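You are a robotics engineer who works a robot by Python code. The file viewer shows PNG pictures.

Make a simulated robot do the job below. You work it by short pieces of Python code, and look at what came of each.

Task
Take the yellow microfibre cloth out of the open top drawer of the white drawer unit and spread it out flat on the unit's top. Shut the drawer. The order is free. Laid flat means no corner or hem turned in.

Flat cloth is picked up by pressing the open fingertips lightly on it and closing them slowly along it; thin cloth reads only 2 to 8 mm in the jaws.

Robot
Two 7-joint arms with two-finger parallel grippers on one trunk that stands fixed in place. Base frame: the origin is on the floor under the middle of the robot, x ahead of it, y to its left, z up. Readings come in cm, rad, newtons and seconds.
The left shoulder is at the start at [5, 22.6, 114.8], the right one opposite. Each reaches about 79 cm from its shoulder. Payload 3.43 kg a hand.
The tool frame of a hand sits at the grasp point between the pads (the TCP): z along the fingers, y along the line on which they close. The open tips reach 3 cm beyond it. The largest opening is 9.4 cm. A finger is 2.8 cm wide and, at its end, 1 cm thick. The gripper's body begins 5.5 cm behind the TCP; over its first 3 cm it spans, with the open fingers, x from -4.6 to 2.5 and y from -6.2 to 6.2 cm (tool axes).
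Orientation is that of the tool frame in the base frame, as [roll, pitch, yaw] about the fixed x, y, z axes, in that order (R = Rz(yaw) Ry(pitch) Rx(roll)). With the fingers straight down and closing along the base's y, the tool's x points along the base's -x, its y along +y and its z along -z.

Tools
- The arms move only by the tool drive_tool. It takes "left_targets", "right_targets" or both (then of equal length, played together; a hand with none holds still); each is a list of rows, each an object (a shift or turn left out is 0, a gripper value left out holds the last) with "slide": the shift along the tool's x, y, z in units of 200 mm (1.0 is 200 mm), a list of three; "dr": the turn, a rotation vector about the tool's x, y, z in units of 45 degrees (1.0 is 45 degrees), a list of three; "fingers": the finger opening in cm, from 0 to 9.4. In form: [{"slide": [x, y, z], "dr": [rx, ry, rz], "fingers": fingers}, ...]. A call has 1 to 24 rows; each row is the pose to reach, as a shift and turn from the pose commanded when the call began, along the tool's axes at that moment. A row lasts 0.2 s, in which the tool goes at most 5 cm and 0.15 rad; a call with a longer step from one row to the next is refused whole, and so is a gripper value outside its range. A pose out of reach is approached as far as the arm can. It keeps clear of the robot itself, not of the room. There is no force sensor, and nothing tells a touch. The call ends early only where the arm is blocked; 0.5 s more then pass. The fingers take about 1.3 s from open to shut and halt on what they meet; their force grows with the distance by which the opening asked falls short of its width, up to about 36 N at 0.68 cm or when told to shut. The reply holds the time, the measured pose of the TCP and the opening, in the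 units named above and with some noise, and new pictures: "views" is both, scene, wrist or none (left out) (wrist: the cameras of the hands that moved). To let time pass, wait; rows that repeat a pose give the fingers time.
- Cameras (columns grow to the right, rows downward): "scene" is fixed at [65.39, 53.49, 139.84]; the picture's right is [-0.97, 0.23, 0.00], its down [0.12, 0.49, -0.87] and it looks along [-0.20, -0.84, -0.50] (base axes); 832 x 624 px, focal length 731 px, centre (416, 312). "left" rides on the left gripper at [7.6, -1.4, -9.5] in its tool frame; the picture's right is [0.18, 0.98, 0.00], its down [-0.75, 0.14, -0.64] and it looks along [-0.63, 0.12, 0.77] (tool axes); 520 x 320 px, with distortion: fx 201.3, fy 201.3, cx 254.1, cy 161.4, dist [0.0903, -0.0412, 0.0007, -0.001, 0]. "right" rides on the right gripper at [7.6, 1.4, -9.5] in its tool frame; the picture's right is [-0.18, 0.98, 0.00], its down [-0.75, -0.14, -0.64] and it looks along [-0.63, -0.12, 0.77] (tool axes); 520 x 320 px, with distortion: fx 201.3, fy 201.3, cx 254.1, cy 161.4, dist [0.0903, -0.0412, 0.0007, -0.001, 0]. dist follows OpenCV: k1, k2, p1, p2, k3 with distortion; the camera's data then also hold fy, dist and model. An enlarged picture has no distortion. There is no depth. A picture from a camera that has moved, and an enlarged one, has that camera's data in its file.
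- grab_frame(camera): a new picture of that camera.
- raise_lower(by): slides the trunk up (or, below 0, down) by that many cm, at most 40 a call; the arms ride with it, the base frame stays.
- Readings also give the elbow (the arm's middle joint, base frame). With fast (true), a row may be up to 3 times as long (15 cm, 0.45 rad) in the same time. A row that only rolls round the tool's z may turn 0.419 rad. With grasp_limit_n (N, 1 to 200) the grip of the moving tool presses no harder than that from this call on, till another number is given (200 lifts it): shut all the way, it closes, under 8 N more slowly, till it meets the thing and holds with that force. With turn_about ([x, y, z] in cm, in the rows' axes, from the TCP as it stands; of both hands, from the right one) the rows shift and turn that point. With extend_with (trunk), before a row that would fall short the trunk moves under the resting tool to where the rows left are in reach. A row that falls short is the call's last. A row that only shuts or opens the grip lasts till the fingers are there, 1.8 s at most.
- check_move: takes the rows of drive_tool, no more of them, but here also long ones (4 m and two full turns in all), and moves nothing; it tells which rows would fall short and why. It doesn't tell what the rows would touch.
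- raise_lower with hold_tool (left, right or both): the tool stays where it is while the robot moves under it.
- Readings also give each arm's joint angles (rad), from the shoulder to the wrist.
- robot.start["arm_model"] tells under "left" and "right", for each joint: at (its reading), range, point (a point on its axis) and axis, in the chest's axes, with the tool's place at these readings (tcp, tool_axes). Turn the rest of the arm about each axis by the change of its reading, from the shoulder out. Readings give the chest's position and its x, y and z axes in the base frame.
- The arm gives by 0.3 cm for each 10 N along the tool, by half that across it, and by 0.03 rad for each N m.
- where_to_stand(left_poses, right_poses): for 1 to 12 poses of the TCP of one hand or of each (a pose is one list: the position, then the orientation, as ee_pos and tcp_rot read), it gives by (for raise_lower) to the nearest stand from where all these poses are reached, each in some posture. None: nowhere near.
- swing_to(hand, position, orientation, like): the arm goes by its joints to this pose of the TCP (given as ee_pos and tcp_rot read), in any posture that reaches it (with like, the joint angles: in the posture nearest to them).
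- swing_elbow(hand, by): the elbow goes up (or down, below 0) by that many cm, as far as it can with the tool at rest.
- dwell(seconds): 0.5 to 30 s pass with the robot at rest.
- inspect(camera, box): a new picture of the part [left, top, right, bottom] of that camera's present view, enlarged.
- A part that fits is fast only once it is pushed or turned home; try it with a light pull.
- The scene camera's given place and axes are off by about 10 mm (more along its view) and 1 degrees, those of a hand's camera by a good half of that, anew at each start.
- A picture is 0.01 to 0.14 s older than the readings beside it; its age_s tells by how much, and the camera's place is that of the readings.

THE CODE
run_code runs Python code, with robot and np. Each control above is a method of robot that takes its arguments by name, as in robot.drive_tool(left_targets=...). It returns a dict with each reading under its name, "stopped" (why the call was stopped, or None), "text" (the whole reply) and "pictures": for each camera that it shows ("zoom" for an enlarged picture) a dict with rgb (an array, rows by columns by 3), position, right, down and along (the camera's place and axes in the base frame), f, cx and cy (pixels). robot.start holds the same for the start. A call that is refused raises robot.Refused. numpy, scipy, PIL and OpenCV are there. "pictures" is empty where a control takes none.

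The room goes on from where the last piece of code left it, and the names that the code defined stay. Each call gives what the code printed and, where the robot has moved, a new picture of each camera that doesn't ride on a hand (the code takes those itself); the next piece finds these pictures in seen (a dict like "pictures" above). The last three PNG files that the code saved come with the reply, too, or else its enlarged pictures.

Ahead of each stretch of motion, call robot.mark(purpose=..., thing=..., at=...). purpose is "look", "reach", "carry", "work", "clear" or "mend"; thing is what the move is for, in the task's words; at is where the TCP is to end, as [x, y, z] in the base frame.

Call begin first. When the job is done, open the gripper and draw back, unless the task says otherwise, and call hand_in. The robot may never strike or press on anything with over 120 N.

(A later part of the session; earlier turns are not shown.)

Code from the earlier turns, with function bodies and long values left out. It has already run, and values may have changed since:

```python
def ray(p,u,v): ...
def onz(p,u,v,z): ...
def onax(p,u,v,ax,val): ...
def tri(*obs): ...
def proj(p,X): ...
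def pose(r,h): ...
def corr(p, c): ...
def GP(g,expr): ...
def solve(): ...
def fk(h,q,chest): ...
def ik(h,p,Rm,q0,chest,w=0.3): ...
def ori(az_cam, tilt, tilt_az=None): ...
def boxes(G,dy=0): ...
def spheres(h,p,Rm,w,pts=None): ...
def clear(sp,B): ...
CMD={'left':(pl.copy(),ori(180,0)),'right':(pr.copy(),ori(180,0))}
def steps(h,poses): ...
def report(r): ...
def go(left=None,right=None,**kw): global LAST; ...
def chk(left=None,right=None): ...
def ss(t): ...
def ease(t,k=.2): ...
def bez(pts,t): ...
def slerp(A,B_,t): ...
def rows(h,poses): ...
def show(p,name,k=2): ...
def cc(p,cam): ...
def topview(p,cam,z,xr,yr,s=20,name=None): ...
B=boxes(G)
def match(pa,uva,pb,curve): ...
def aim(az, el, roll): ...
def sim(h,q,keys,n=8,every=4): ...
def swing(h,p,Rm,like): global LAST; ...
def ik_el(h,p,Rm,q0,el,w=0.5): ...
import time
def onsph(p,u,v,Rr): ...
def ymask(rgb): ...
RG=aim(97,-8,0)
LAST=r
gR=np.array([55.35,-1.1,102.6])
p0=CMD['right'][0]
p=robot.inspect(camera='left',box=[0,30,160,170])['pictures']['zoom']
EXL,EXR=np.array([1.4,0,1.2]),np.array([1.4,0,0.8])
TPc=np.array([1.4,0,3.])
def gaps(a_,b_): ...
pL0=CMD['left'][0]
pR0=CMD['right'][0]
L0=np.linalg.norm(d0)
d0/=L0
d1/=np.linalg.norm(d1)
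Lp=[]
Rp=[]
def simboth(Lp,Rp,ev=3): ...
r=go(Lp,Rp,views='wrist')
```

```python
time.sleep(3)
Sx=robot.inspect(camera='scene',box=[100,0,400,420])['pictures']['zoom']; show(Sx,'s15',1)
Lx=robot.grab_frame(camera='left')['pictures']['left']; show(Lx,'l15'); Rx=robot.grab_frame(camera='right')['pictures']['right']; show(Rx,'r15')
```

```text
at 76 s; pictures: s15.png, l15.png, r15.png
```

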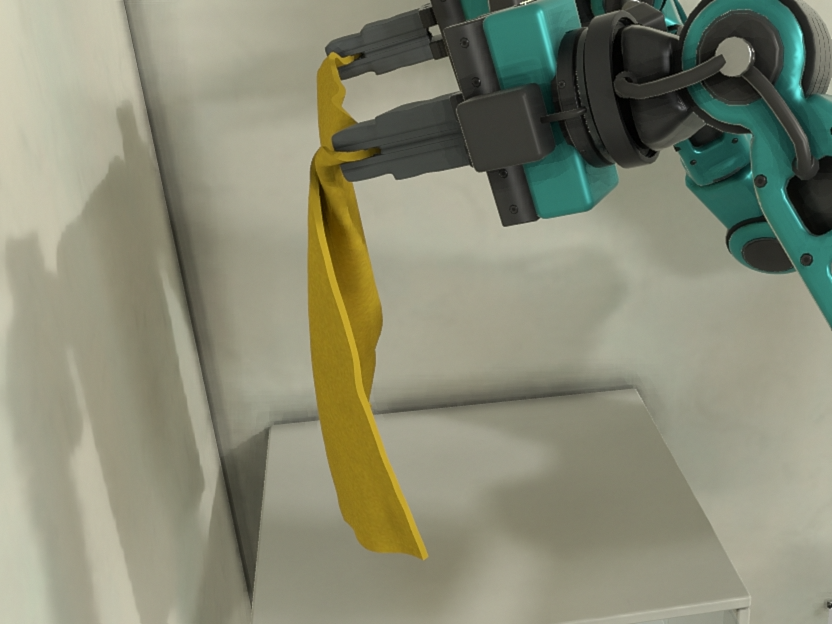

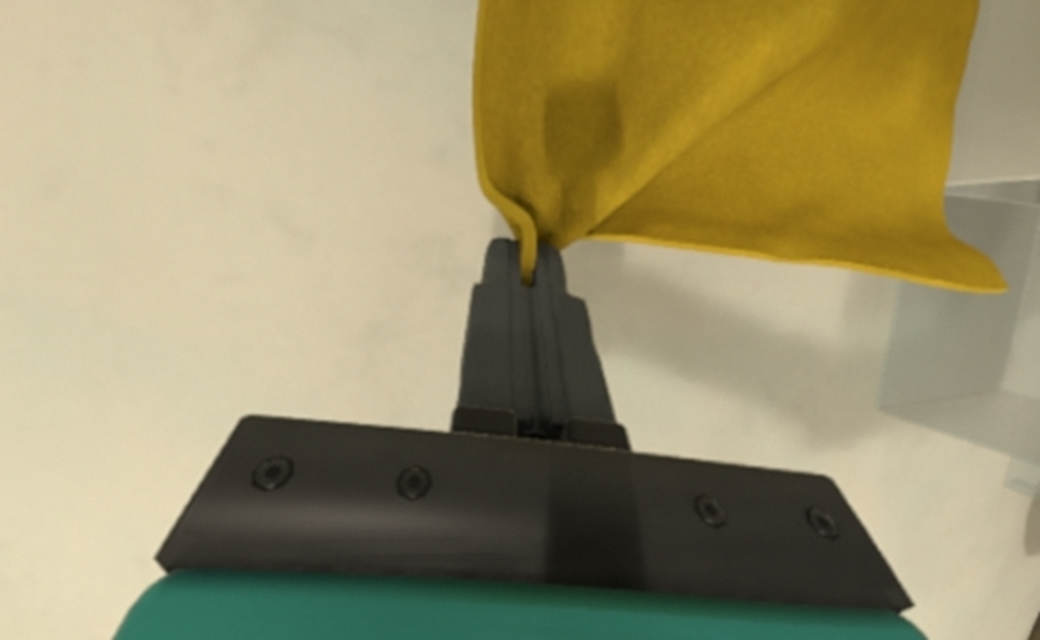

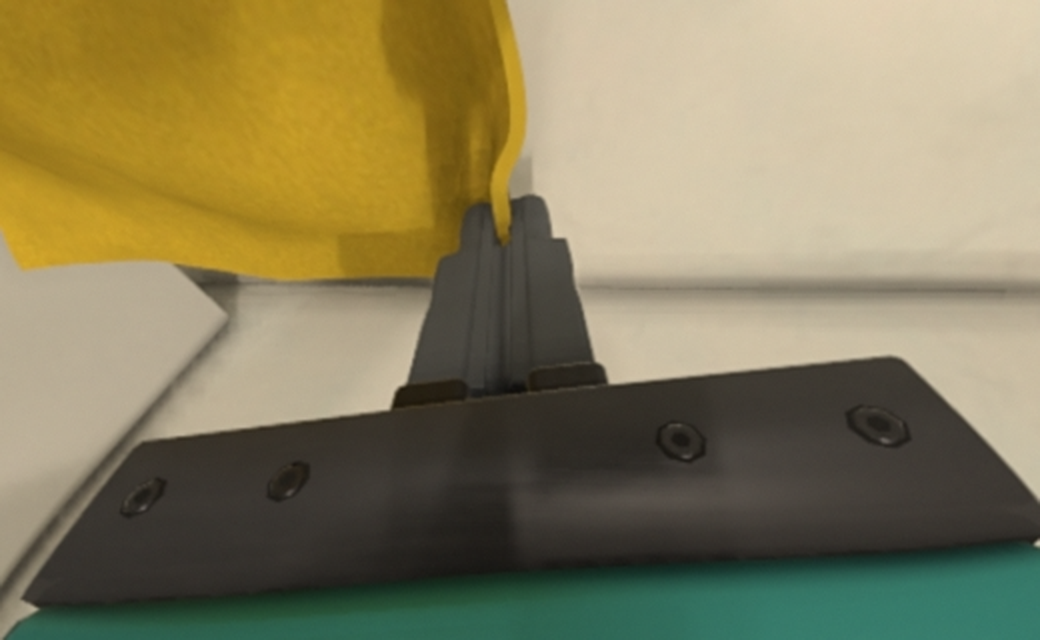

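```python
X,e=tri((cc(Sx,'scene'),427,558),(cc(Lx,'left'),1006/2,290/2)); print('left bottom',X,e)
pR,RR=pose(LAST,'right'); apex=pR+3.5*RR[:,2]; print('right bottom',onsph(cc(Rx,'right'),22/2,269/2,29))
print('hem mid',[onz(cc(Lx,'left'),u/2,v/2,97.3) for u,v in[(946,225),(955,110),(978,0)]])
def pair(xl,yl,z,azl,azr,el,gap=25.0,dx=0.3):
    a_=(np.array([xl,yl,z]),aim(azl,el,270)); Rm=aim(azr,el,90)
    tl=a_[0]+a_[1]@TPc; tr=tl+np.array([dx,-gap,0]); return a_,(tr-Rm@TPc,Rm)
FAR=pair(73.6,-14.6,119.5,-30,-8,-12); print(FAR[0][0],FAR[1][0],gaps(*FAR))
chk([FAR[0]],[FAR[1]])
END=pair(43.3,-15.0,90.3,-42,-6,-28); print(END[0][0],END[1][0],gaps(*END))
print('corners',END[0][0]+END[0][1]@np.array([-.4,0,-.6]),END[1][0]+END[1][1]@np.array([-.7,0,.2]))
```

```text
left bottom [ 65.79  -4.63 100.52] [0.11, 0.11]
right bottom [ 68.75 -34.28  97.17]
hem mid [array([70.49, -8.12, 97.3 ]), array([ 71.14, -14.94,  97.3 ]), array([ 70.64, -21.04,  97.3 ])]
[ 73.6 -14.6 119.5] [ 72.64 -43.26 119.5 ] (np.float64(25.582810519270094), np.float64(25.001799935204662))
every row is in reach
[ 43.3 -15.   90.3] [ 41.85 -43.93  90.3 ] (np.float64(25.86501801326173), np.float64(25.00179993520467))
corners [ 43.17 -14.35  90.58] [ 41.95 -44.64  90.21]
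at 76 s; pictures: scene
```

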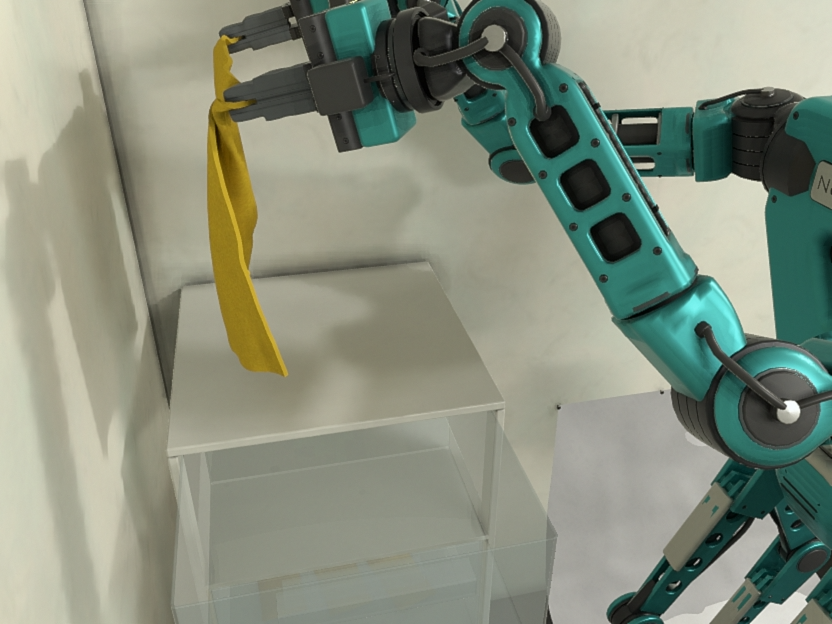

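```python
def pair(xl,yl,z,azl,azr,el,gap=25.0,dx=0.3,roll=0):
    a_=(np.array([xl,yl,z]),aim(azl,el,270+roll)); Rm=aim(azr,el,90)
    tl=a_[0]+a_[1]@TPc; tr=tl+np.array([dx,-gap,0]); return a_,(tr-Rm@TPc,Rm)
def toFar():
    out=[]
    for i in range(1,16):
        s=ss(i/15); p=bez([(65,-4,127),(71,-12,126),(73.8,-15.2,120.0)],s)
        out.append(pair(*p,-30-2*s,-8,-15+2*s,24.7+.4*s,1.5-1.2*s,10*s))
    return [o[0] for o in out],[o[1] for o in out]
def lay(n=24):
    out=[]
    for i in range(1,n+1):
        s=ease(i/n,.18); p=bez([(73.8,-15.2,120.0),(73.0,-15.2,114.5),(62,-15.4,110),(55,-15.6,93),(43.6,-15.7,90.4)],s)
        out.append(pair(*p,-32-10*s,-8+2*s,-13-15*s,25.1,0.3+0.5*s,10*(1-s)))
    return [o[0] for o in out],[o[1] for o in out]
La,Ra=toFar(); Lb,Rb=lay(); print(CMD['right'][0],Ra[0][0],steps('left',La),steps('right',Ra)); chk(La,Ra)
simboth(La+Lb,Ra+Rb,3)
```

```text
[ 65.57 -32.27 127.  ] [ 65.38 -32.55 126.98] (np.float64(1.62), 0.017) (np.float64(1.58), 0.003)
left hand would fall short: row 12, 13, 14, 15 (row 12: joint 2 at its end (1 is at the shoulder); short by 0.5 cm and 0.0 rad; no clear posture reaches the last pose from here; with extend_with the robot looks for a place from which the rows are in reach)
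0 [ 65.15  -4.2  126.97] [ 65.38 -32.55 126.98] [25.3  24.75] 12.3 
     [ 1.36 -0.09 -0.49  1.27  0.44 -1.18  1.79] [ 1.31  0.62 -0.5   1.52 -2.71  1.31 -1.11] 0.0 [ 30.06 -39.39 109.83] (('tip', 'wallX'), 11.8) (('elbow', 'wallY'), 7.1)
2 [ 66.21  -5.61 126.74] [ 66.33 -34.01 126.76] [25.33 24.78] 12.4 
     [ 1.38 -0.13 -0.49  1.18  0.43 -1.12  1.79] [ 1.31  0.62 -0.49  1.47 -2.69  1.26 -1.14] 0.0 [ 29.93 -39.6  109.92] (('tip', 'wallX'), 10.7) (('elbow', 'wallY'), 6.9)
5 [ 68.83  -9.04 125.68] [ 68.64 -37.56 125.76] [25.44 24.86] 12.6 
     [ 1.44 -0.22 -0.49  0.94  0.41 -0.97  1.8 ] [ 1.32  0.64 -0.48  1.33 -2.65  1.13 -1.23] 0.0 [ 29.71 -39.97 110.07] (('tip', 'wallX'), 8.1) (('elbow', 'wallY'), 6.5)
8 [ 71.43 -12.35 123.6 ] [ 70.87 -41.01 123.76] [25.57 24.97] 12.8 
     [ 1.53 -0.32 -0.48  0.63  0.42 -0.76  1.79] [ 1.31  0.64 -0.47  1.18 -2.61  0.99 -1.32] 0.0 [ 29.56 -40.15 109.96] (('tip', 'wallX'), 5.5) (('tip', 'wallX'), 6.1)
11 [ 73.18 -14.48 121.19] [ 72.32 -43.26 121.41] [25.68 25.06] 13.0 
     [ 1.68 -0.4  -0.71  0.22  0.77 -0.49  1.74] [ 1.29  0.65 -0.46  1.08 -2.57  0.88 -1.38] 0.16 [ 29.42 -40.2  109.49] (('tip', 'wallX'), 3.7) (('box', 'wallY'), 4.6)
14 [ 73.8 -15.2 120. ] [ 72.81 -44.03 120.24] [25.73 25.1 ] 13.1 
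     [ 1.72 -0.4  -1.23  0.17  1.29 -0.4   1.77] [ 1.28  0.65 -0.46  1.05 -2.56  0.84 -1.41] 0.74 [ 29.34 -40.22 109.17] (('tip', 'wallX'), 3.1) (('box', 'wallY'), 3.8)
17 [ 73.47 -15.2  118.84] [ 72.48 -44.05 119.07] [25.75 25.1 ] 13.2 
     [ 1.72 -0.4  -1.37  0.16  1.45 -0.39  1.73] [ 1.24  0.66 -0.45  1.08 -2.55  0.84 -1.4 ] 0.39 [ 28.92 -40.56 108.47] (('tip', 'wallX'), 3.4) (('box', 'wallY'), 3.8)
20 [ 71.23 -15.24 115.59] [ 70.25 -44.14 115.78] [25.79 25.1 ] 13.5 
     [ 1.68 -0.2  -1.54  0.6   1.12 -0.43  2.24] [ 1.12  0.73 -0.43  1.23 -2.54  0.88 -1.34] 0.01 [ 26.73 -42.27 106.07] (('tip', 'wallX'), 5.7) (('box', 'wallY'), 3.6)
23 [ 67.35 -15.31 111.4 ] [ 66.37 -44.25 111.55] [25.83 25.1 ] 13.8 
     [ 1.62 -0.05 -1.56  0.96  0.8  -0.52  2.55] [ 0.91  0.84 -0.38  1.44 -2.53  0.9  -1.24] 0.0 [ 22.74 -44.75 103.4 ] (('tip', 'wallX'), 9.6) (('elbow', 'wallY'), 1.7)
26 [ 62.59 -15.41 106.28] [ 61.62 -44.38 106.39] [25.86 25.11] 14.1 
     [ 1.53  0.04 -1.56  1.23  0.57 -0.63  2.72] [ 0.64  0.96 -0.29  1.65 -2.52  0.87 -1.12] 0.0 [ 17.3  -47.25 101.53] (('tip', 'wallX'), 14.4) (('elbow', 'wallY'), -0.8)
29 [ 57.34 -15.51 100.52] [ 56.38 -44.51 100.6 ] [25.9  25.11] 14.4 
     [ 1.41  0.1  -1.59  1.44  0.39 -0.74  2.82] [ 0.28  1.07 -0.14  1.82 -2.56  0.78 -0.99] 0.0 [ 11.15 -49.1  100.87] (('tip', 'top'), 10.8) (('elbow', 'wallY'), -2.6)
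32 [ 51.71 -15.6   94.98] [ 50.75 -44.62  95.02] [25.93 25.11] 14.7 
     [ 1.3   0.13 -1.64  1.6   0.24 -0.83  2.89] [-0.14  1.07  0.1   1.95 -2.64  0.69 -0.92] 0.0 [  5.09 -49.31  99.98] (('tip', 'top'), 5.2) (('elbow', 'wallY'), -2.8)
35 [ 45.94 -15.68  91.18] [ 44.99 -44.71  91.19] [25.95 25.11] 14.9 
     [ 1.21  0.14 -1.7   1.74  0.13 -0.94  2.93] [-0.48  0.98  0.33  2.07 -2.67  0.63 -0.96] 0.0 [ -0.8  -48.17  99.14] (('tip', 'top'), 1.4) (('elbow', 'wallY'), -1.7)
38 [ 43.6 -15.7  90.4] [ 42.65 -44.73  90.4 ] [25.96 25.11] 15.0 
     [ 1.19  0.14 -1.72  1.79  0.11 -1.    2.94] [-0.6   0.94  0.41  2.11 -2.66  0.61 -0.99] 0.0 [ -3.14 -47.62  99.33] (('tip', 'top'), 0.6) (('elbow', 'wallY'), -1.1)
at 76 s; pictures: scene
```

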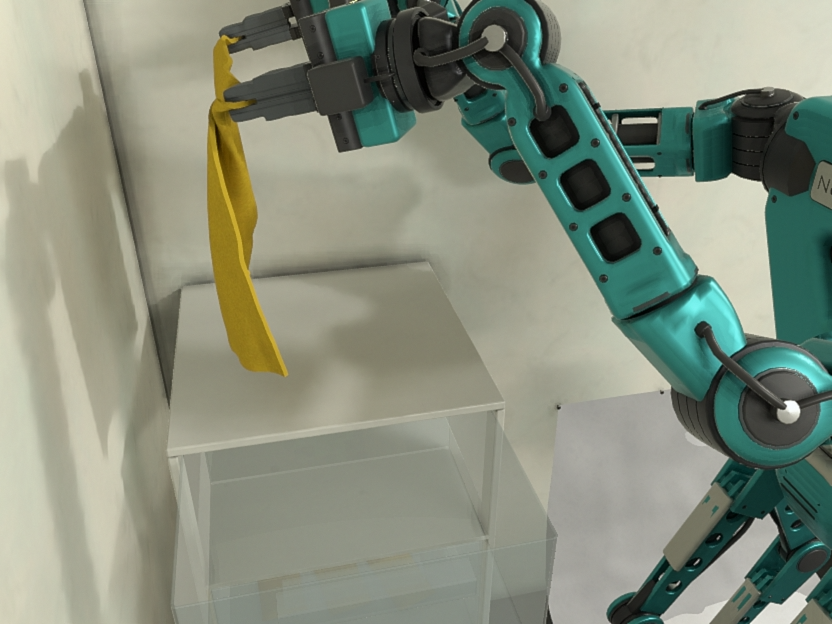

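```python
FP=(72.8,-14.2,119.8)
def toFar():
    out=[]
    for i in range(1,16):
        s=ss(i/15); p=bez([(65,-4,127),(70,-11.5,126),FP],s)
        out.append(pair(*p,-30-4*s,-8,-15+3*s,24.7+.4*s,1.6-0.3*s,10*s))
    return [o[0] for o in out],[o[1] for o in out]
def lay(n=24):
    out=[]
    for i in range(1,n+1):
        s=ease(i/n,.18); p=bez([FP,(72.0,-14.3,114.5),(62,-14.8,110),(55,-15.3,93),(43.4,-15.6,90.4)],s)
        out.append(pair(*p,-34-8*s,-8+2*s,-12-16*s,25.1,1.3-0.5*s,10*(1-s)))
    return [o[0] for o in out],[o[1] for o in out]
La,Ra=toFar(); Lb,Rb=lay(); print(CMD['right'][0],Ra[0][0],steps('left',La),steps('right',Ra)); chk(La,Ra)
simboth(La+Lb,Ra+Rb,5)
```

```text
[ 65.57 -32.27 127.  ] [ 65.47 -32.54 126.98] (np.float64(1.49), 0.018) (np.float64(1.5), 0.005)
every row is in reach
0 [ 65.13  -4.19 126.97] [ 65.47 -32.54 126.98] [25.3  24.76] 12.4 
     [ 1.36 -0.09 -0.49  1.27  0.44 -1.18  1.79] [ 1.31  0.61 -0.5   1.52 -2.71  1.3  -1.11] 0.0 [ 30.1  -39.34 109.85] (('tip', 'wallX'), 11.8) (('elbow', 'wallY'), 7.2)
4 [ 67.44  -7.57 126.13] [ 67.68 -36.06 126.19] [25.42 24.85] 12.7 
     [ 1.4  -0.18 -0.49  1.07  0.42 -1.04  1.8 ] [ 1.31  0.63 -0.48  1.39 -2.67  1.18 -1.19] 0.0 [ 29.73 -39.88 109.9 ] (('tip', 'wallX'), 9.5) (('elbow', 'wallY'), 6.6)
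9 [ 71.2  -12.48 122.67] [ 71.22 -41.23 122.84] [25.66 25.03] 13.4 
     [ 1.48 -0.31 -0.47  0.68  0.44 -0.75  1.77] [ 1.28  0.65 -0.46  1.18 -2.61  0.95 -1.31] 0.0 [ 29.36 -40.24 109.34] (('tip', 'wallX'), 5.7) (('tip', 'wallX'), 5.7)
14 [ 72.8 -14.2 119.8] [ 72.7  -43.09 120.04] [25.79 25.13] 13.8 
     [ 1.53 -0.38 -0.44  0.43  0.51 -0.56  1.69] [ 1.25  0.65 -0.46  1.09 -2.59  0.83 -1.36] 0.0 [ 29.2  -40.21 108.54] (('tip', 'wallX'), 4.1) (('tip', 'wallX'), 4.3)
19 [ 71.33 -14.3  116.7 ] [ 71.11 -43.24 116.9 ] [25.82 25.13] 14.0 
     [ 1.38 -0.34 -0.49  0.66  0.45 -0.67  1.73] [ 1.15  0.7  -0.44  1.2  -2.58  0.86 -1.32] 0.0 [ 27.55 -41.53 106.53] (('tip', 'wallX'), 5.6) (('box', 'wallY'), 4.6)
24 [ 65.35 -14.64 109.77] [ 64.92 -43.63 109.9 ] [25.87 25.12] 14.3 
     [ 1.08 -0.25 -0.59  1.11  0.33 -0.86  1.81] [ 0.83  0.87 -0.36  1.53 -2.55  0.9  -1.18] 0.0 [ 21.12 -45.48 102.47] (('tip', 'wallX'), 11.6) (('elbow', 'wallY'), 1.0)
29 [ 57.18 -15.07 100.52] [ 56.53 -44.1  100.6 ] [25.92 25.12] 14.6 
     [ 0.76 -0.17 -0.73  1.46  0.2  -0.96  1.86] [ 0.29  1.06 -0.16  1.83 -2.59  0.78 -0.97] 0.0 [ 11.33 -49.02 100.8 ] (('tip', 'top'), 10.8) (('elbow', 'wallY'), -2.5)
34 [ 47.55 -15.48  92.06] [ 46.68 -44.51  92.08] [25.95 25.11] 14.9 
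     [ 0.48 -0.09 -0.89  1.7   0.03 -0.99  1.91] [-0.39  1.01  0.26  2.04 -2.68  0.64 -0.92] 0.0 [  0.94 -48.69  99.46] (('tip', 'top'), 2.3) (('elbow', 'wallY'), -2.2)
at 76 s; pictures: scene
```

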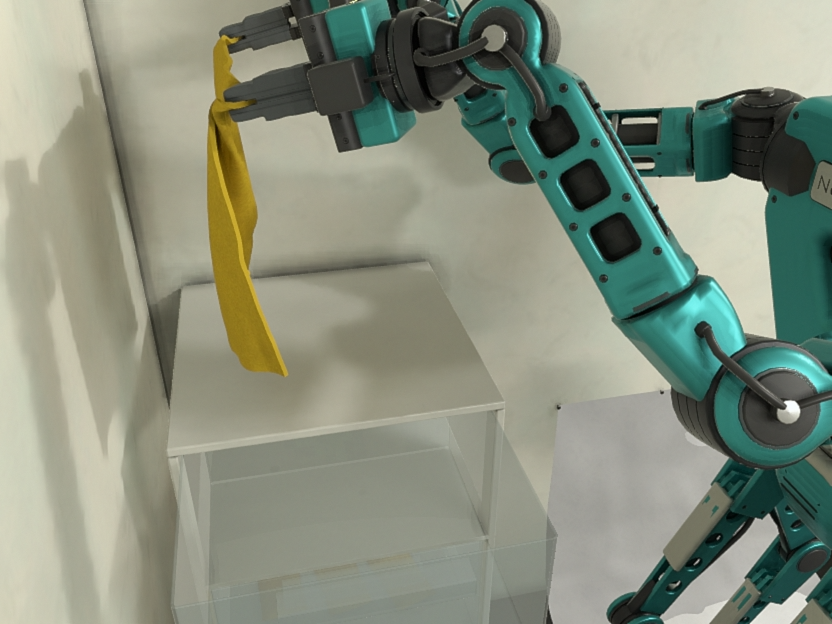

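```python
robot.mark(purpose='carry',thing='yellow microfibre cloth',at=[43.4,-15.6,90.4])
r=go(La,Ra)
r=robot.swing_elbow(hand='right',by=-3); LAST=r; report(r)
Sx=robot.inspect(camera='scene',box=[60,60,460,460])['pictures']['zoom']; show(Sx,'s16',1)
Lx=robot.grab_frame(camera='left')['pictures']['left']; show(Lx,'l16'); Rx=robot.grab_frame(camera='right')['pictures']['right']; show(Rx,'r16')
simboth(Lb,Rb,4)
```

```text
t 79.0 stopped None chest [0.11, -0.08, 114.64]
left [ 72.59 -14.27 119.82] err [-0.21 -0.07  0.02] roterr [0.003, 0.002, 0.001] w 0.29 elbow [32.93, 10.41, 115.59] q [1.541, -0.389, -0.415, 0.407, 0.501, -0.56, 1.677]
right [ 72.6  -43.15 119.94] err [-0.1  -0.06 -0.1 ] roterr [0.005, -0.001, -0.0] w 0.27 elbow [28.95, -40.63, 108.24] q [1.257, 0.656, -0.482, 1.089, -2.576, 0.819, -1.351]
t 80.5 stopped None chest [-0.02, -0.08, 115.03]
left [ 72.6  -14.27 119.77] err [-0.2  -0.07 -0.03] roterr [0.004, 0.004, 0.001] w 0.29 elbow [33.01, 10.49, 115.68] q [1.527, -0.386, -0.419, 0.421, 0.496, -0.56, 1.681]
right [ 72.62 -43.16 119.92] err [-0.08 -0.07 -0.12] roterr [0.005, 0.0, -0.001] w 0.27 elbow [31.69, -33.96, 105.98] q [1.178, 0.377, 0.045, 1.093, -2.838, 0.941, -1.698]
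0 [ 72.78 -14.2  119.68] [ 72.68 -43.09 119.91] [25.79 25.13] 13.8 
     [ 1.52 -0.38 -0.42  0.43  0.5  -0.56  1.68] [ 1.18  0.38  0.04  1.09 -2.84  0.94 -1.7 ] 0.0 [ 31.81 -33.87 106.02] (('tip', 'wallX'), 4.1) (('tip', 'wallX'), 4.3)
3 [ 72.05 -14.26 117.81] [ 71.87 -43.18 118.02] [25.81 25.13] 13.9 
     [ 1.43 -0.36 -0.45  0.56  0.46 -0.62  1.69] [ 1.12  0.38  0.06  1.15 -2.83  0.97 -1.69] 0.0 [ 31.13 -34.14 104.5 ] (('tip', 'wallX'), 4.9) (('box', 'wallY'), 4.6)
7 [ 68.11 -14.49 112.85] [ 67.76 -43.46 113.02] [25.85 25.13] 14.2 
     [ 1.19 -0.3  -0.53  0.93  0.36 -0.79  1.76] [ 0.91  0.42  0.11  1.39 -2.79  1.06 -1.67] 0.0 [ 27.99 -35.16  99.5 ] (('tip', 'wallX'), 8.8) (('box', 'wallY'), 4.3)
11 [ 62.26 -14.81 106.26] [ 61.74 -43.82 106.38] [25.89 25.12] 14.4 
     [ 0.93 -0.23 -0.62  1.26  0.27 -0.91  1.81] [ 0.61  0.44  0.22  1.65 -2.73  1.12 -1.66] 0.0 [ 22.29 -35.94  93.8 ] (('fore', 'near'), 13.6) (('box', 'wallY'), 3.8)
15 [ 55.38 -15.16  98.59] [ 54.68 -44.19  98.66] [25.92 25.12] 14.7 
     [ 0.68 -0.17 -0.74  1.51  0.16 -0.95  1.84] [ 0.28  0.42  0.36  1.87 -2.65  1.1  -1.69] 0.0 [ 14.26 -35.57  89.07] (('tip', 'top'), 8.9) (('box', 'wallY'), 3.4)
19 [ 47.55 -15.48  92.06] [ 46.68 -44.51  92.08] [25.95 25.11] 14.9 
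     [ 0.46 -0.1  -0.87  1.69  0.03 -0.98  1.88] [-0.06  0.36  0.51  2.03 -2.54  1.03 -1.77] 0.0 [  5.14 -34.12  86.83] (('tip', 'top'), 2.3) (('tip', 'top'), 2.3)
23 [ 43.4 -15.6  90.4] [ 42.45 -44.63  90.4 ] [25.96 25.11] 15.0 
     [ 0.37 -0.08 -0.93  1.79 -0.04 -1.02  1.89] [-0.21  0.32  0.59  2.11 -2.47  1.01 -1.81] 0.0 [  0.81 -33.38  86.85] (('tip', 'top'), 0.6) (('tip', 'top'), 0.6)
at 81 s; pictures: scene, s16.png, l16.png, r16.png
```

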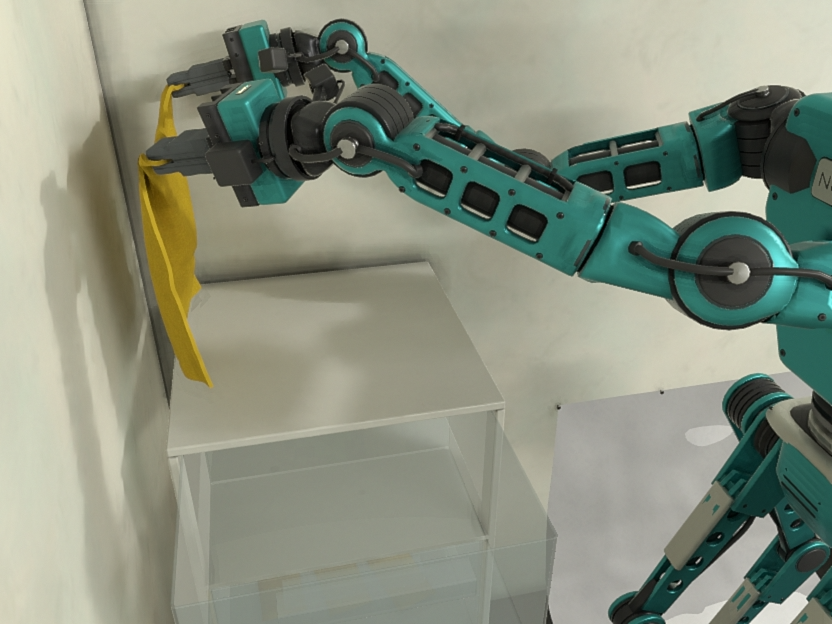

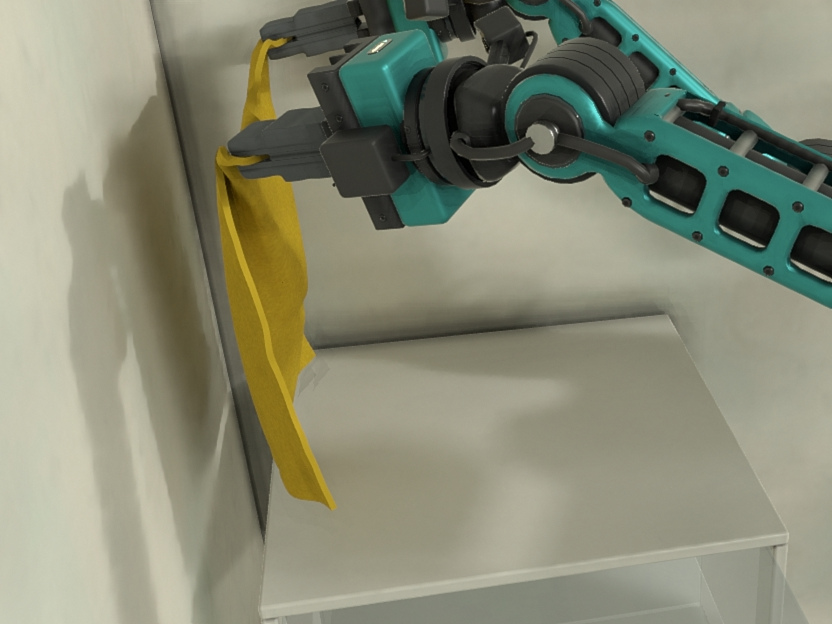

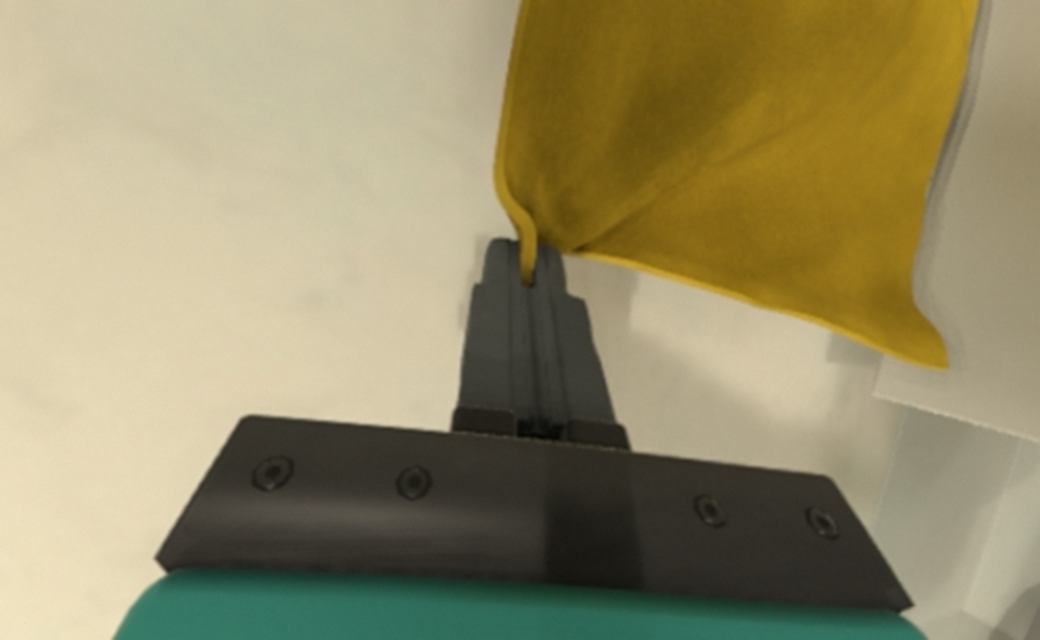

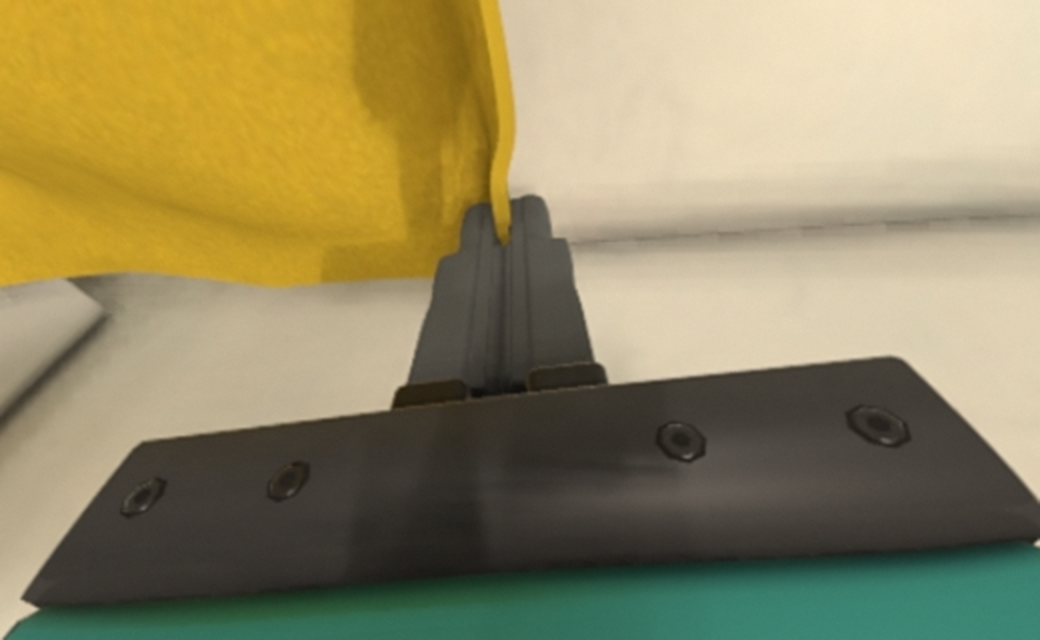

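```python
print('left bottom',tri((cc(Sx,'scene'),333,510),(cc(Lx,'left'),948/2,368/2)))
print('knee',tri((cc(Sx,'scene'),292,497),(cc(Lx,'left'),913/2,285/2)))
pR,RR=pose(LAST,'right'); apex=pR+3.5*RR[:,2]
print('right bottom',[onsph(cc(Sx,'scene'),315,355,R_) for R_ in(29,30,31)], [onax(cc(Sx,'scene'),315,355,1,y) for y in(-44,-45,-46)])
print('hem by left cam',[[onz(cc(Lx,'left'),u/2,v/2,z).round(1) for u,v in[(913,285),(930,180),(960,100),(978,0)]] for z in(89.5,91)])
p=robot.inspect(camera='scene',box=[140,260,270,400])['pictures']['zoom']; show(p,'s17',1)
```

```text
left bottom (array([ 73.71, -14.84,  93.29]), [0.19, 0.19])
knee (array([ 76.92, -19.48,  91.74]), [0.22, 0.22])
right bottom [array([ 75.76, -44.68,  90.21]), array([ 75.92, -46.42,  89.32]), array([ 76.06, -48.02,  88.5 ])] [array([ 75.7 , -44.  ,  90.56]), array([ 75.79, -45.  ,  90.05]), array([ 75.88, -46.  ,  89.54])]
hem by left cam [[array([ 78.2, -19.8,  89.5]), array([ 78.8, -26.9,  89.5]), array([ 78.3, -31.9,  89.5]), array([ 78.3, -38.6,  89.5])], [array([ 77.5, -19.6,  91. ]), array([ 78.1, -26.4,  91. ]), array([ 77.6, -31.3,  91. ]), array([ 77.6, -37.6,  91. ])]]
at 81 s; pictures: s17.png
```

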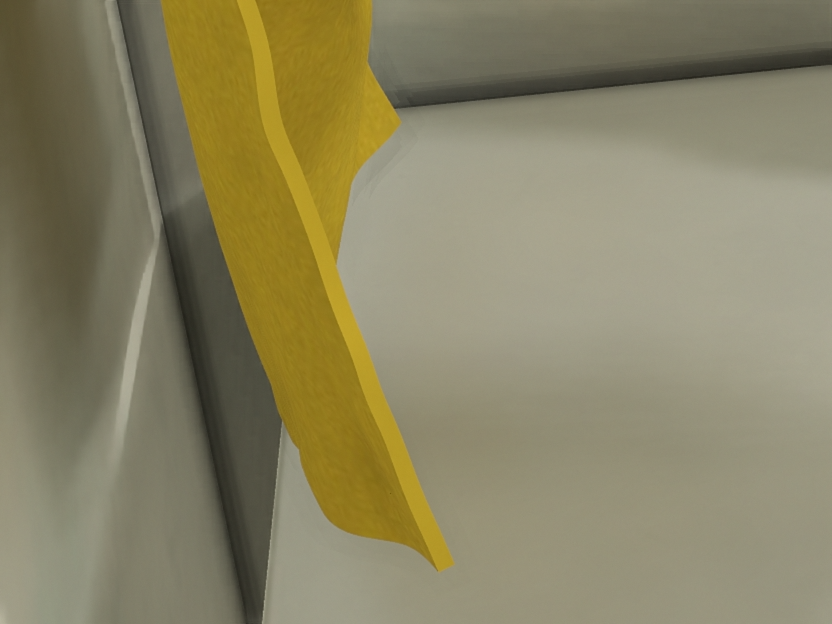

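```python
from scipy.interpolate import PchipInterpolator
KP=np.array([(0,119.8),(-0.4,117.6),(-3.3,115.8),(-7,113.8),(-12.7,109),(-18,104),(-22.7,99),(-26.7,94),(-29.4,90.4)])
al=np.r_[0,np.cumsum(np.linalg.norm(np.diff(KP,axis=0),axis=1))]; path=PchipInterpolator(al/al[-1],KP)
def layp(s):
    dx_,z=path(s); a_,b_=pair(72.8+dx_,-14.2-1.3*s,z,-34-8*s,-8+2*s,-12-16*s,25.1,1.3-0.6*s,10*(1-s))
    dz=1.5*ss(s/0.07)*(1-ss((s-0.25)/0.5))
    return (a_[0]-np.array([0,0,dz]),a_[1]),b_
n=16; pp=[layp(0.45*ease(i/n,.2)) for i in range(1,n+1)]; Lb=[o[0] for o in pp]; Rb=[o[1] for o in pp]
print(steps('left',Lb),steps('right',Rb),max(gaps(*o)[1] for o in pp),Lb[-1][0]); chk(Lb,Rb)
r=go(Lb,Rb,views='wrist'); show(r['pictures']['left'],'l18'); show(r['pictures']['right'],'r18')
p=robot.inspect(camera='scene',box=[140,200,460,470])['pictures']['zoom']; show(p,'s18',1)
```

```text
(np.float64(1.92), 0.013) (np.float64(1.69), 0.01) 25.175800640508438 [ 58.8  -14.79 106.85]
every row is in reach
t 84.6 stopped None chest [-0.08, -0.14, 114.76]
left [ 58.78 -14.81 106.83] err [-0.02 -0.03 -0.02] roterr [-0.003, -0.001, -0.002] w 0.29 elbow [29.34, 16.37, 97.16] q [0.908, -0.166, -0.73, 1.442, 0.234, -0.983, 1.97]
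right [ 58.26 -43.79 107.84] err [-0.01 -0.01 -0.11] roterr [-0.004, 0.002, 0.0] w 0.27 elbow [17.71, -42.2, 95.18] q [0.496, 0.695, 0.112, 1.808, -2.609, 1.1, -1.398]
at 85 s; pictures: scene, l18.png, r18.png, s18.png
```

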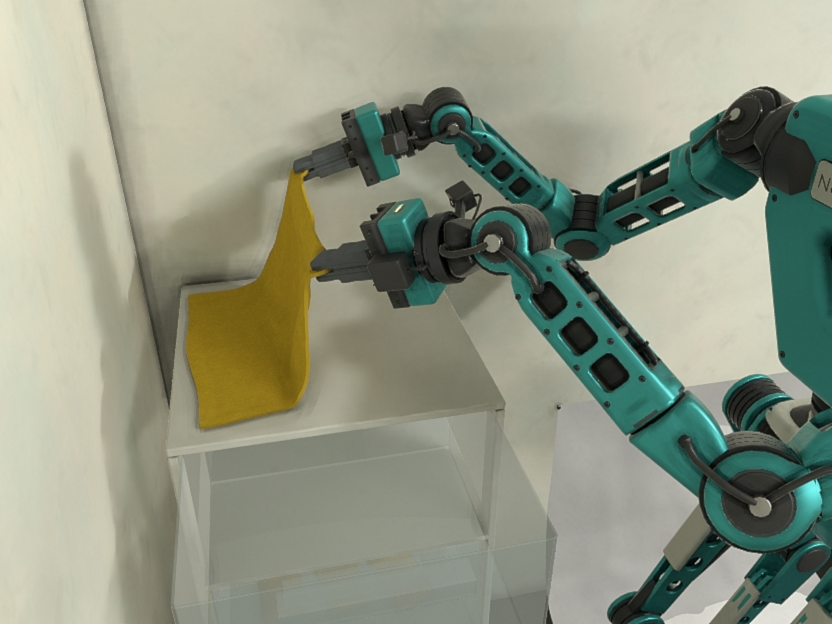

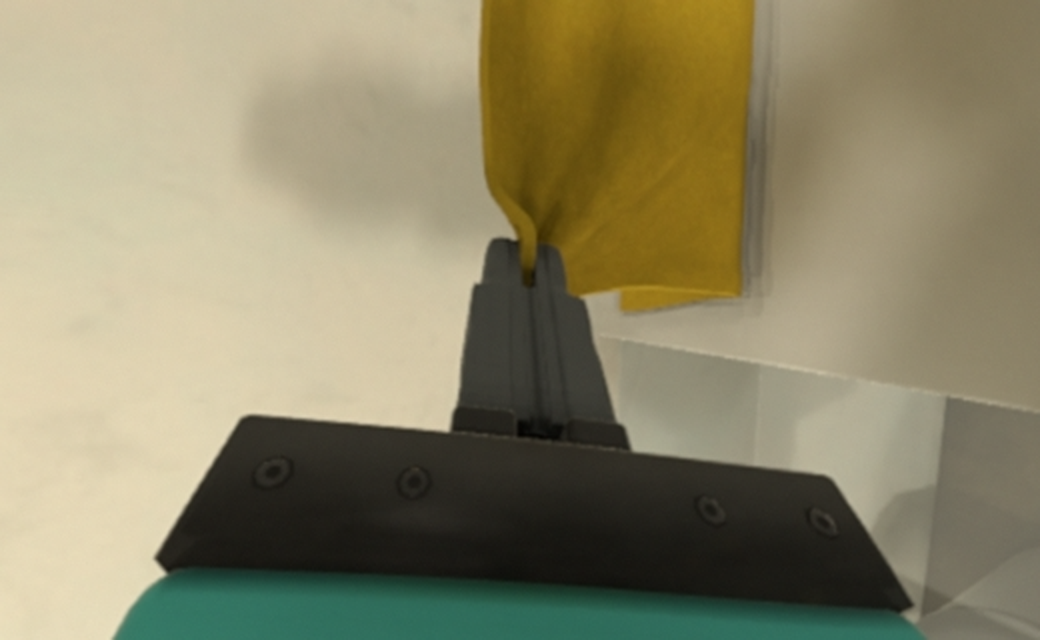

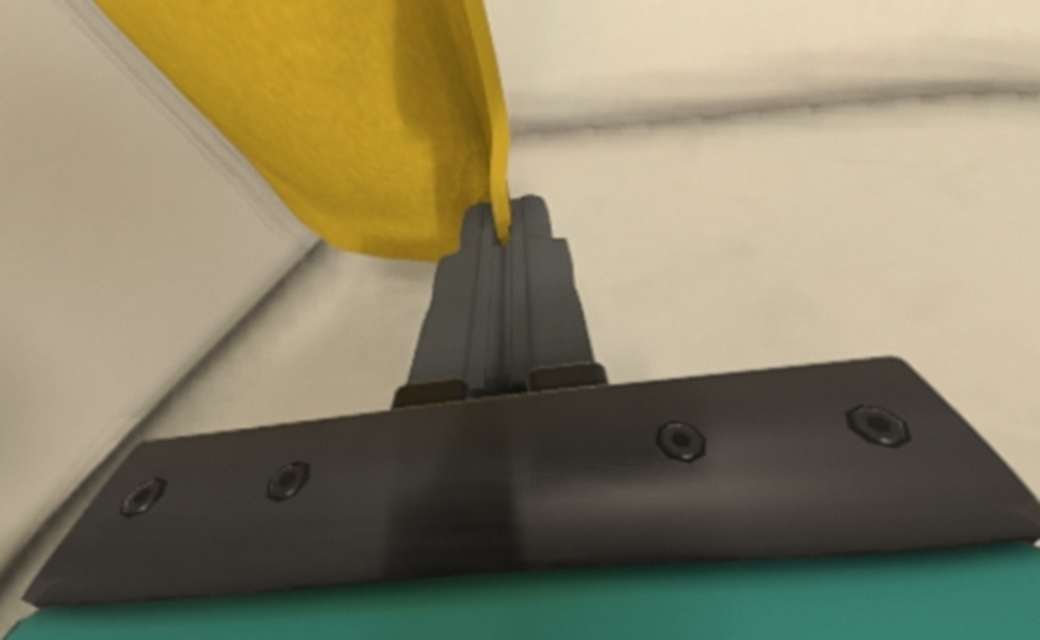

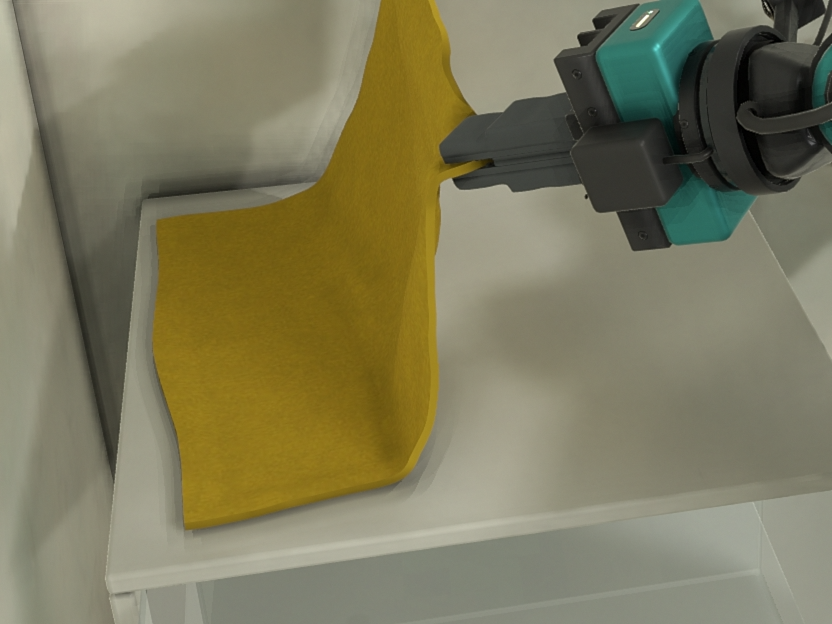

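```python
Sc=cc(p,'scene'); print([onz(Sc,u,v,87.9).round(1) for u,v in[(185,526),(157,219),(153,350),(390,482),(270,204)]])
n=14; pp=[layp(0.45+0.55*ease(i/n,.22)) for i in range(1,n+1)]; Lb=[o[0] for o in pp]; Rb=[o[1] for o in pp]
simboth(Lb,Rb,3)
```

```text
[array([ 75.7, -14.9,  87.9]), array([ 78.2, -47.3,  87.9]), array([ 77.8, -31.4,  87.9]), array([ 65.7, -16.1,  87.9]), array([ 71. , -47.8,  87.9])]
0 [ 58.54 -14.8  106.65] [ 58.01 -43.8  107.72] [25.91 25.14] 14.4 
     [ 0.9  -0.16 -0.73  1.45  0.23 -0.99  1.97] [ 0.49  0.69  0.11  1.81 -2.61  1.1  -1.39] 0.0 [ 17.57 -42.26  95.16] (('fore', 'near'), 13.5) (('box', 'wallY'), 3.9)
2 [ 56.52 -14.88 105.05] [ 55.93 -43.89 105.8 ] [25.91 25.13] 14.4 
     [ 0.85 -0.14 -0.77  1.53  0.21 -1.02  1.98] [ 0.38  0.7   0.17  1.88 -2.59  1.1  -1.39] 0.0 [ 15.23 -42.48  94.03] (('fore', 'near'), 13.1) (('box', 'wallY'), 3.8)
5 [ 52.03 -15.08 101.05] [ 51.29 -44.1  101.21] [25.92 25.12] 14.6 
     [ 0.72 -0.1  -0.84  1.67  0.15 -1.07  2.  ] [ 0.12  0.67  0.31  2.01 -2.56  1.07 -1.41] 0.0 [  9.65 -42.13  91.8 ] (('tip', 'top'), 11.3) (('box', 'wallY'), 3.5)
8 [ 47.87 -15.27  96.28] [ 46.98 -44.31  96.32] [25.94 25.11] 14.8 
     [ 0.6  -0.06 -0.93  1.76  0.08 -1.07  2.02] [-0.11  0.61  0.43  2.09 -2.53  1.   -1.47] 0.0 [  4.07 -40.82  90.31] (('tip', 'top'), 6.5) (('box', 'wallY'), 3.2)
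11 [ 44.22 -15.46  91.52] [ 43.2  -44.49  91.52] [25.96 25.11] 15.0 
     [ 0.49 -0.02 -1.01  1.79  0.   -1.04  2.03] [-0.3   0.54  0.49  2.12 -2.49  0.9  -1.54] 0.0 [ -0.88 -39.18  89.82] (('tip', 'top'), 1.7) (('tip', 'top'), 1.7)
at 85 s; pictures: none, as the robot has not moved
```

```python
def layp2(s):
    dx_,z=path(s); u=(s-0.45)/0.55
    a_,b_=pair(72.8+dx_-0.2*u,-14.2-1.3*s-0.6*u,z,-34-8*s,-8+2*s,-12-16*s,25.1,1.03+0.4*u,10*(1-s))
    dz=1.5*(1-ss((s-0.25)/0.5))
    return (a_[0]-np.array([0,0,dz]),a_[1]),b_
n=16; pp=[layp2(0.45+0.55*ease(i/n,.22)) for i in range(1,n+1)]; Lb=[o[0] for o in pp]; Rb=[o[1] for o in pp]
print(steps('left',Lb),steps('right',Rb),max(gaps(*o)[1] for o in pp),Lb[-1][0],Rb[-1][0]); chk(Lb,Rb)
r=go(Lb,Rb,views='wrist'); show(r['pictures']['left'],'l19'); show(r['pictures']['right'],'r19')
p=robot.inspect(camera='scene',box=[150,220,570,480])['pictures']['zoom']; show(p,'s19',2)
```

```text
(np.float64(1.88), 0.017) (np.float64(1.88), 0.012) 25.14070205861404 [ 43.2 -16.1  90.4] [ 42.88 -45.13  90.4 ]
every row is in reach
t 88.4 stopped None chest [-0.09, -0.13, 114.77]
left [ 43.29 -16.13  90.38] err [ 0.09 -0.03 -0.02] roterr [-0.001, 0.003, 0.002] w 0.29 elbow [19.44, 19.83, 87.85] q [0.466, -0.03, -1.028, 1.785, -0.031, -1.035, 2.04]
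right [ 42.77 -45.09  90.46] err [-0.11  0.04  0.06] roterr [0.004, -0.003, -0.002] w 0.27 elbow [-1.89, -39.3, 90.15] q [-0.328, 0.546, 0.503, 2.094, -2.461, 0.859, -1.567]
at 88 s; pictures: scene, l19.png, r19.png, s19.png
```

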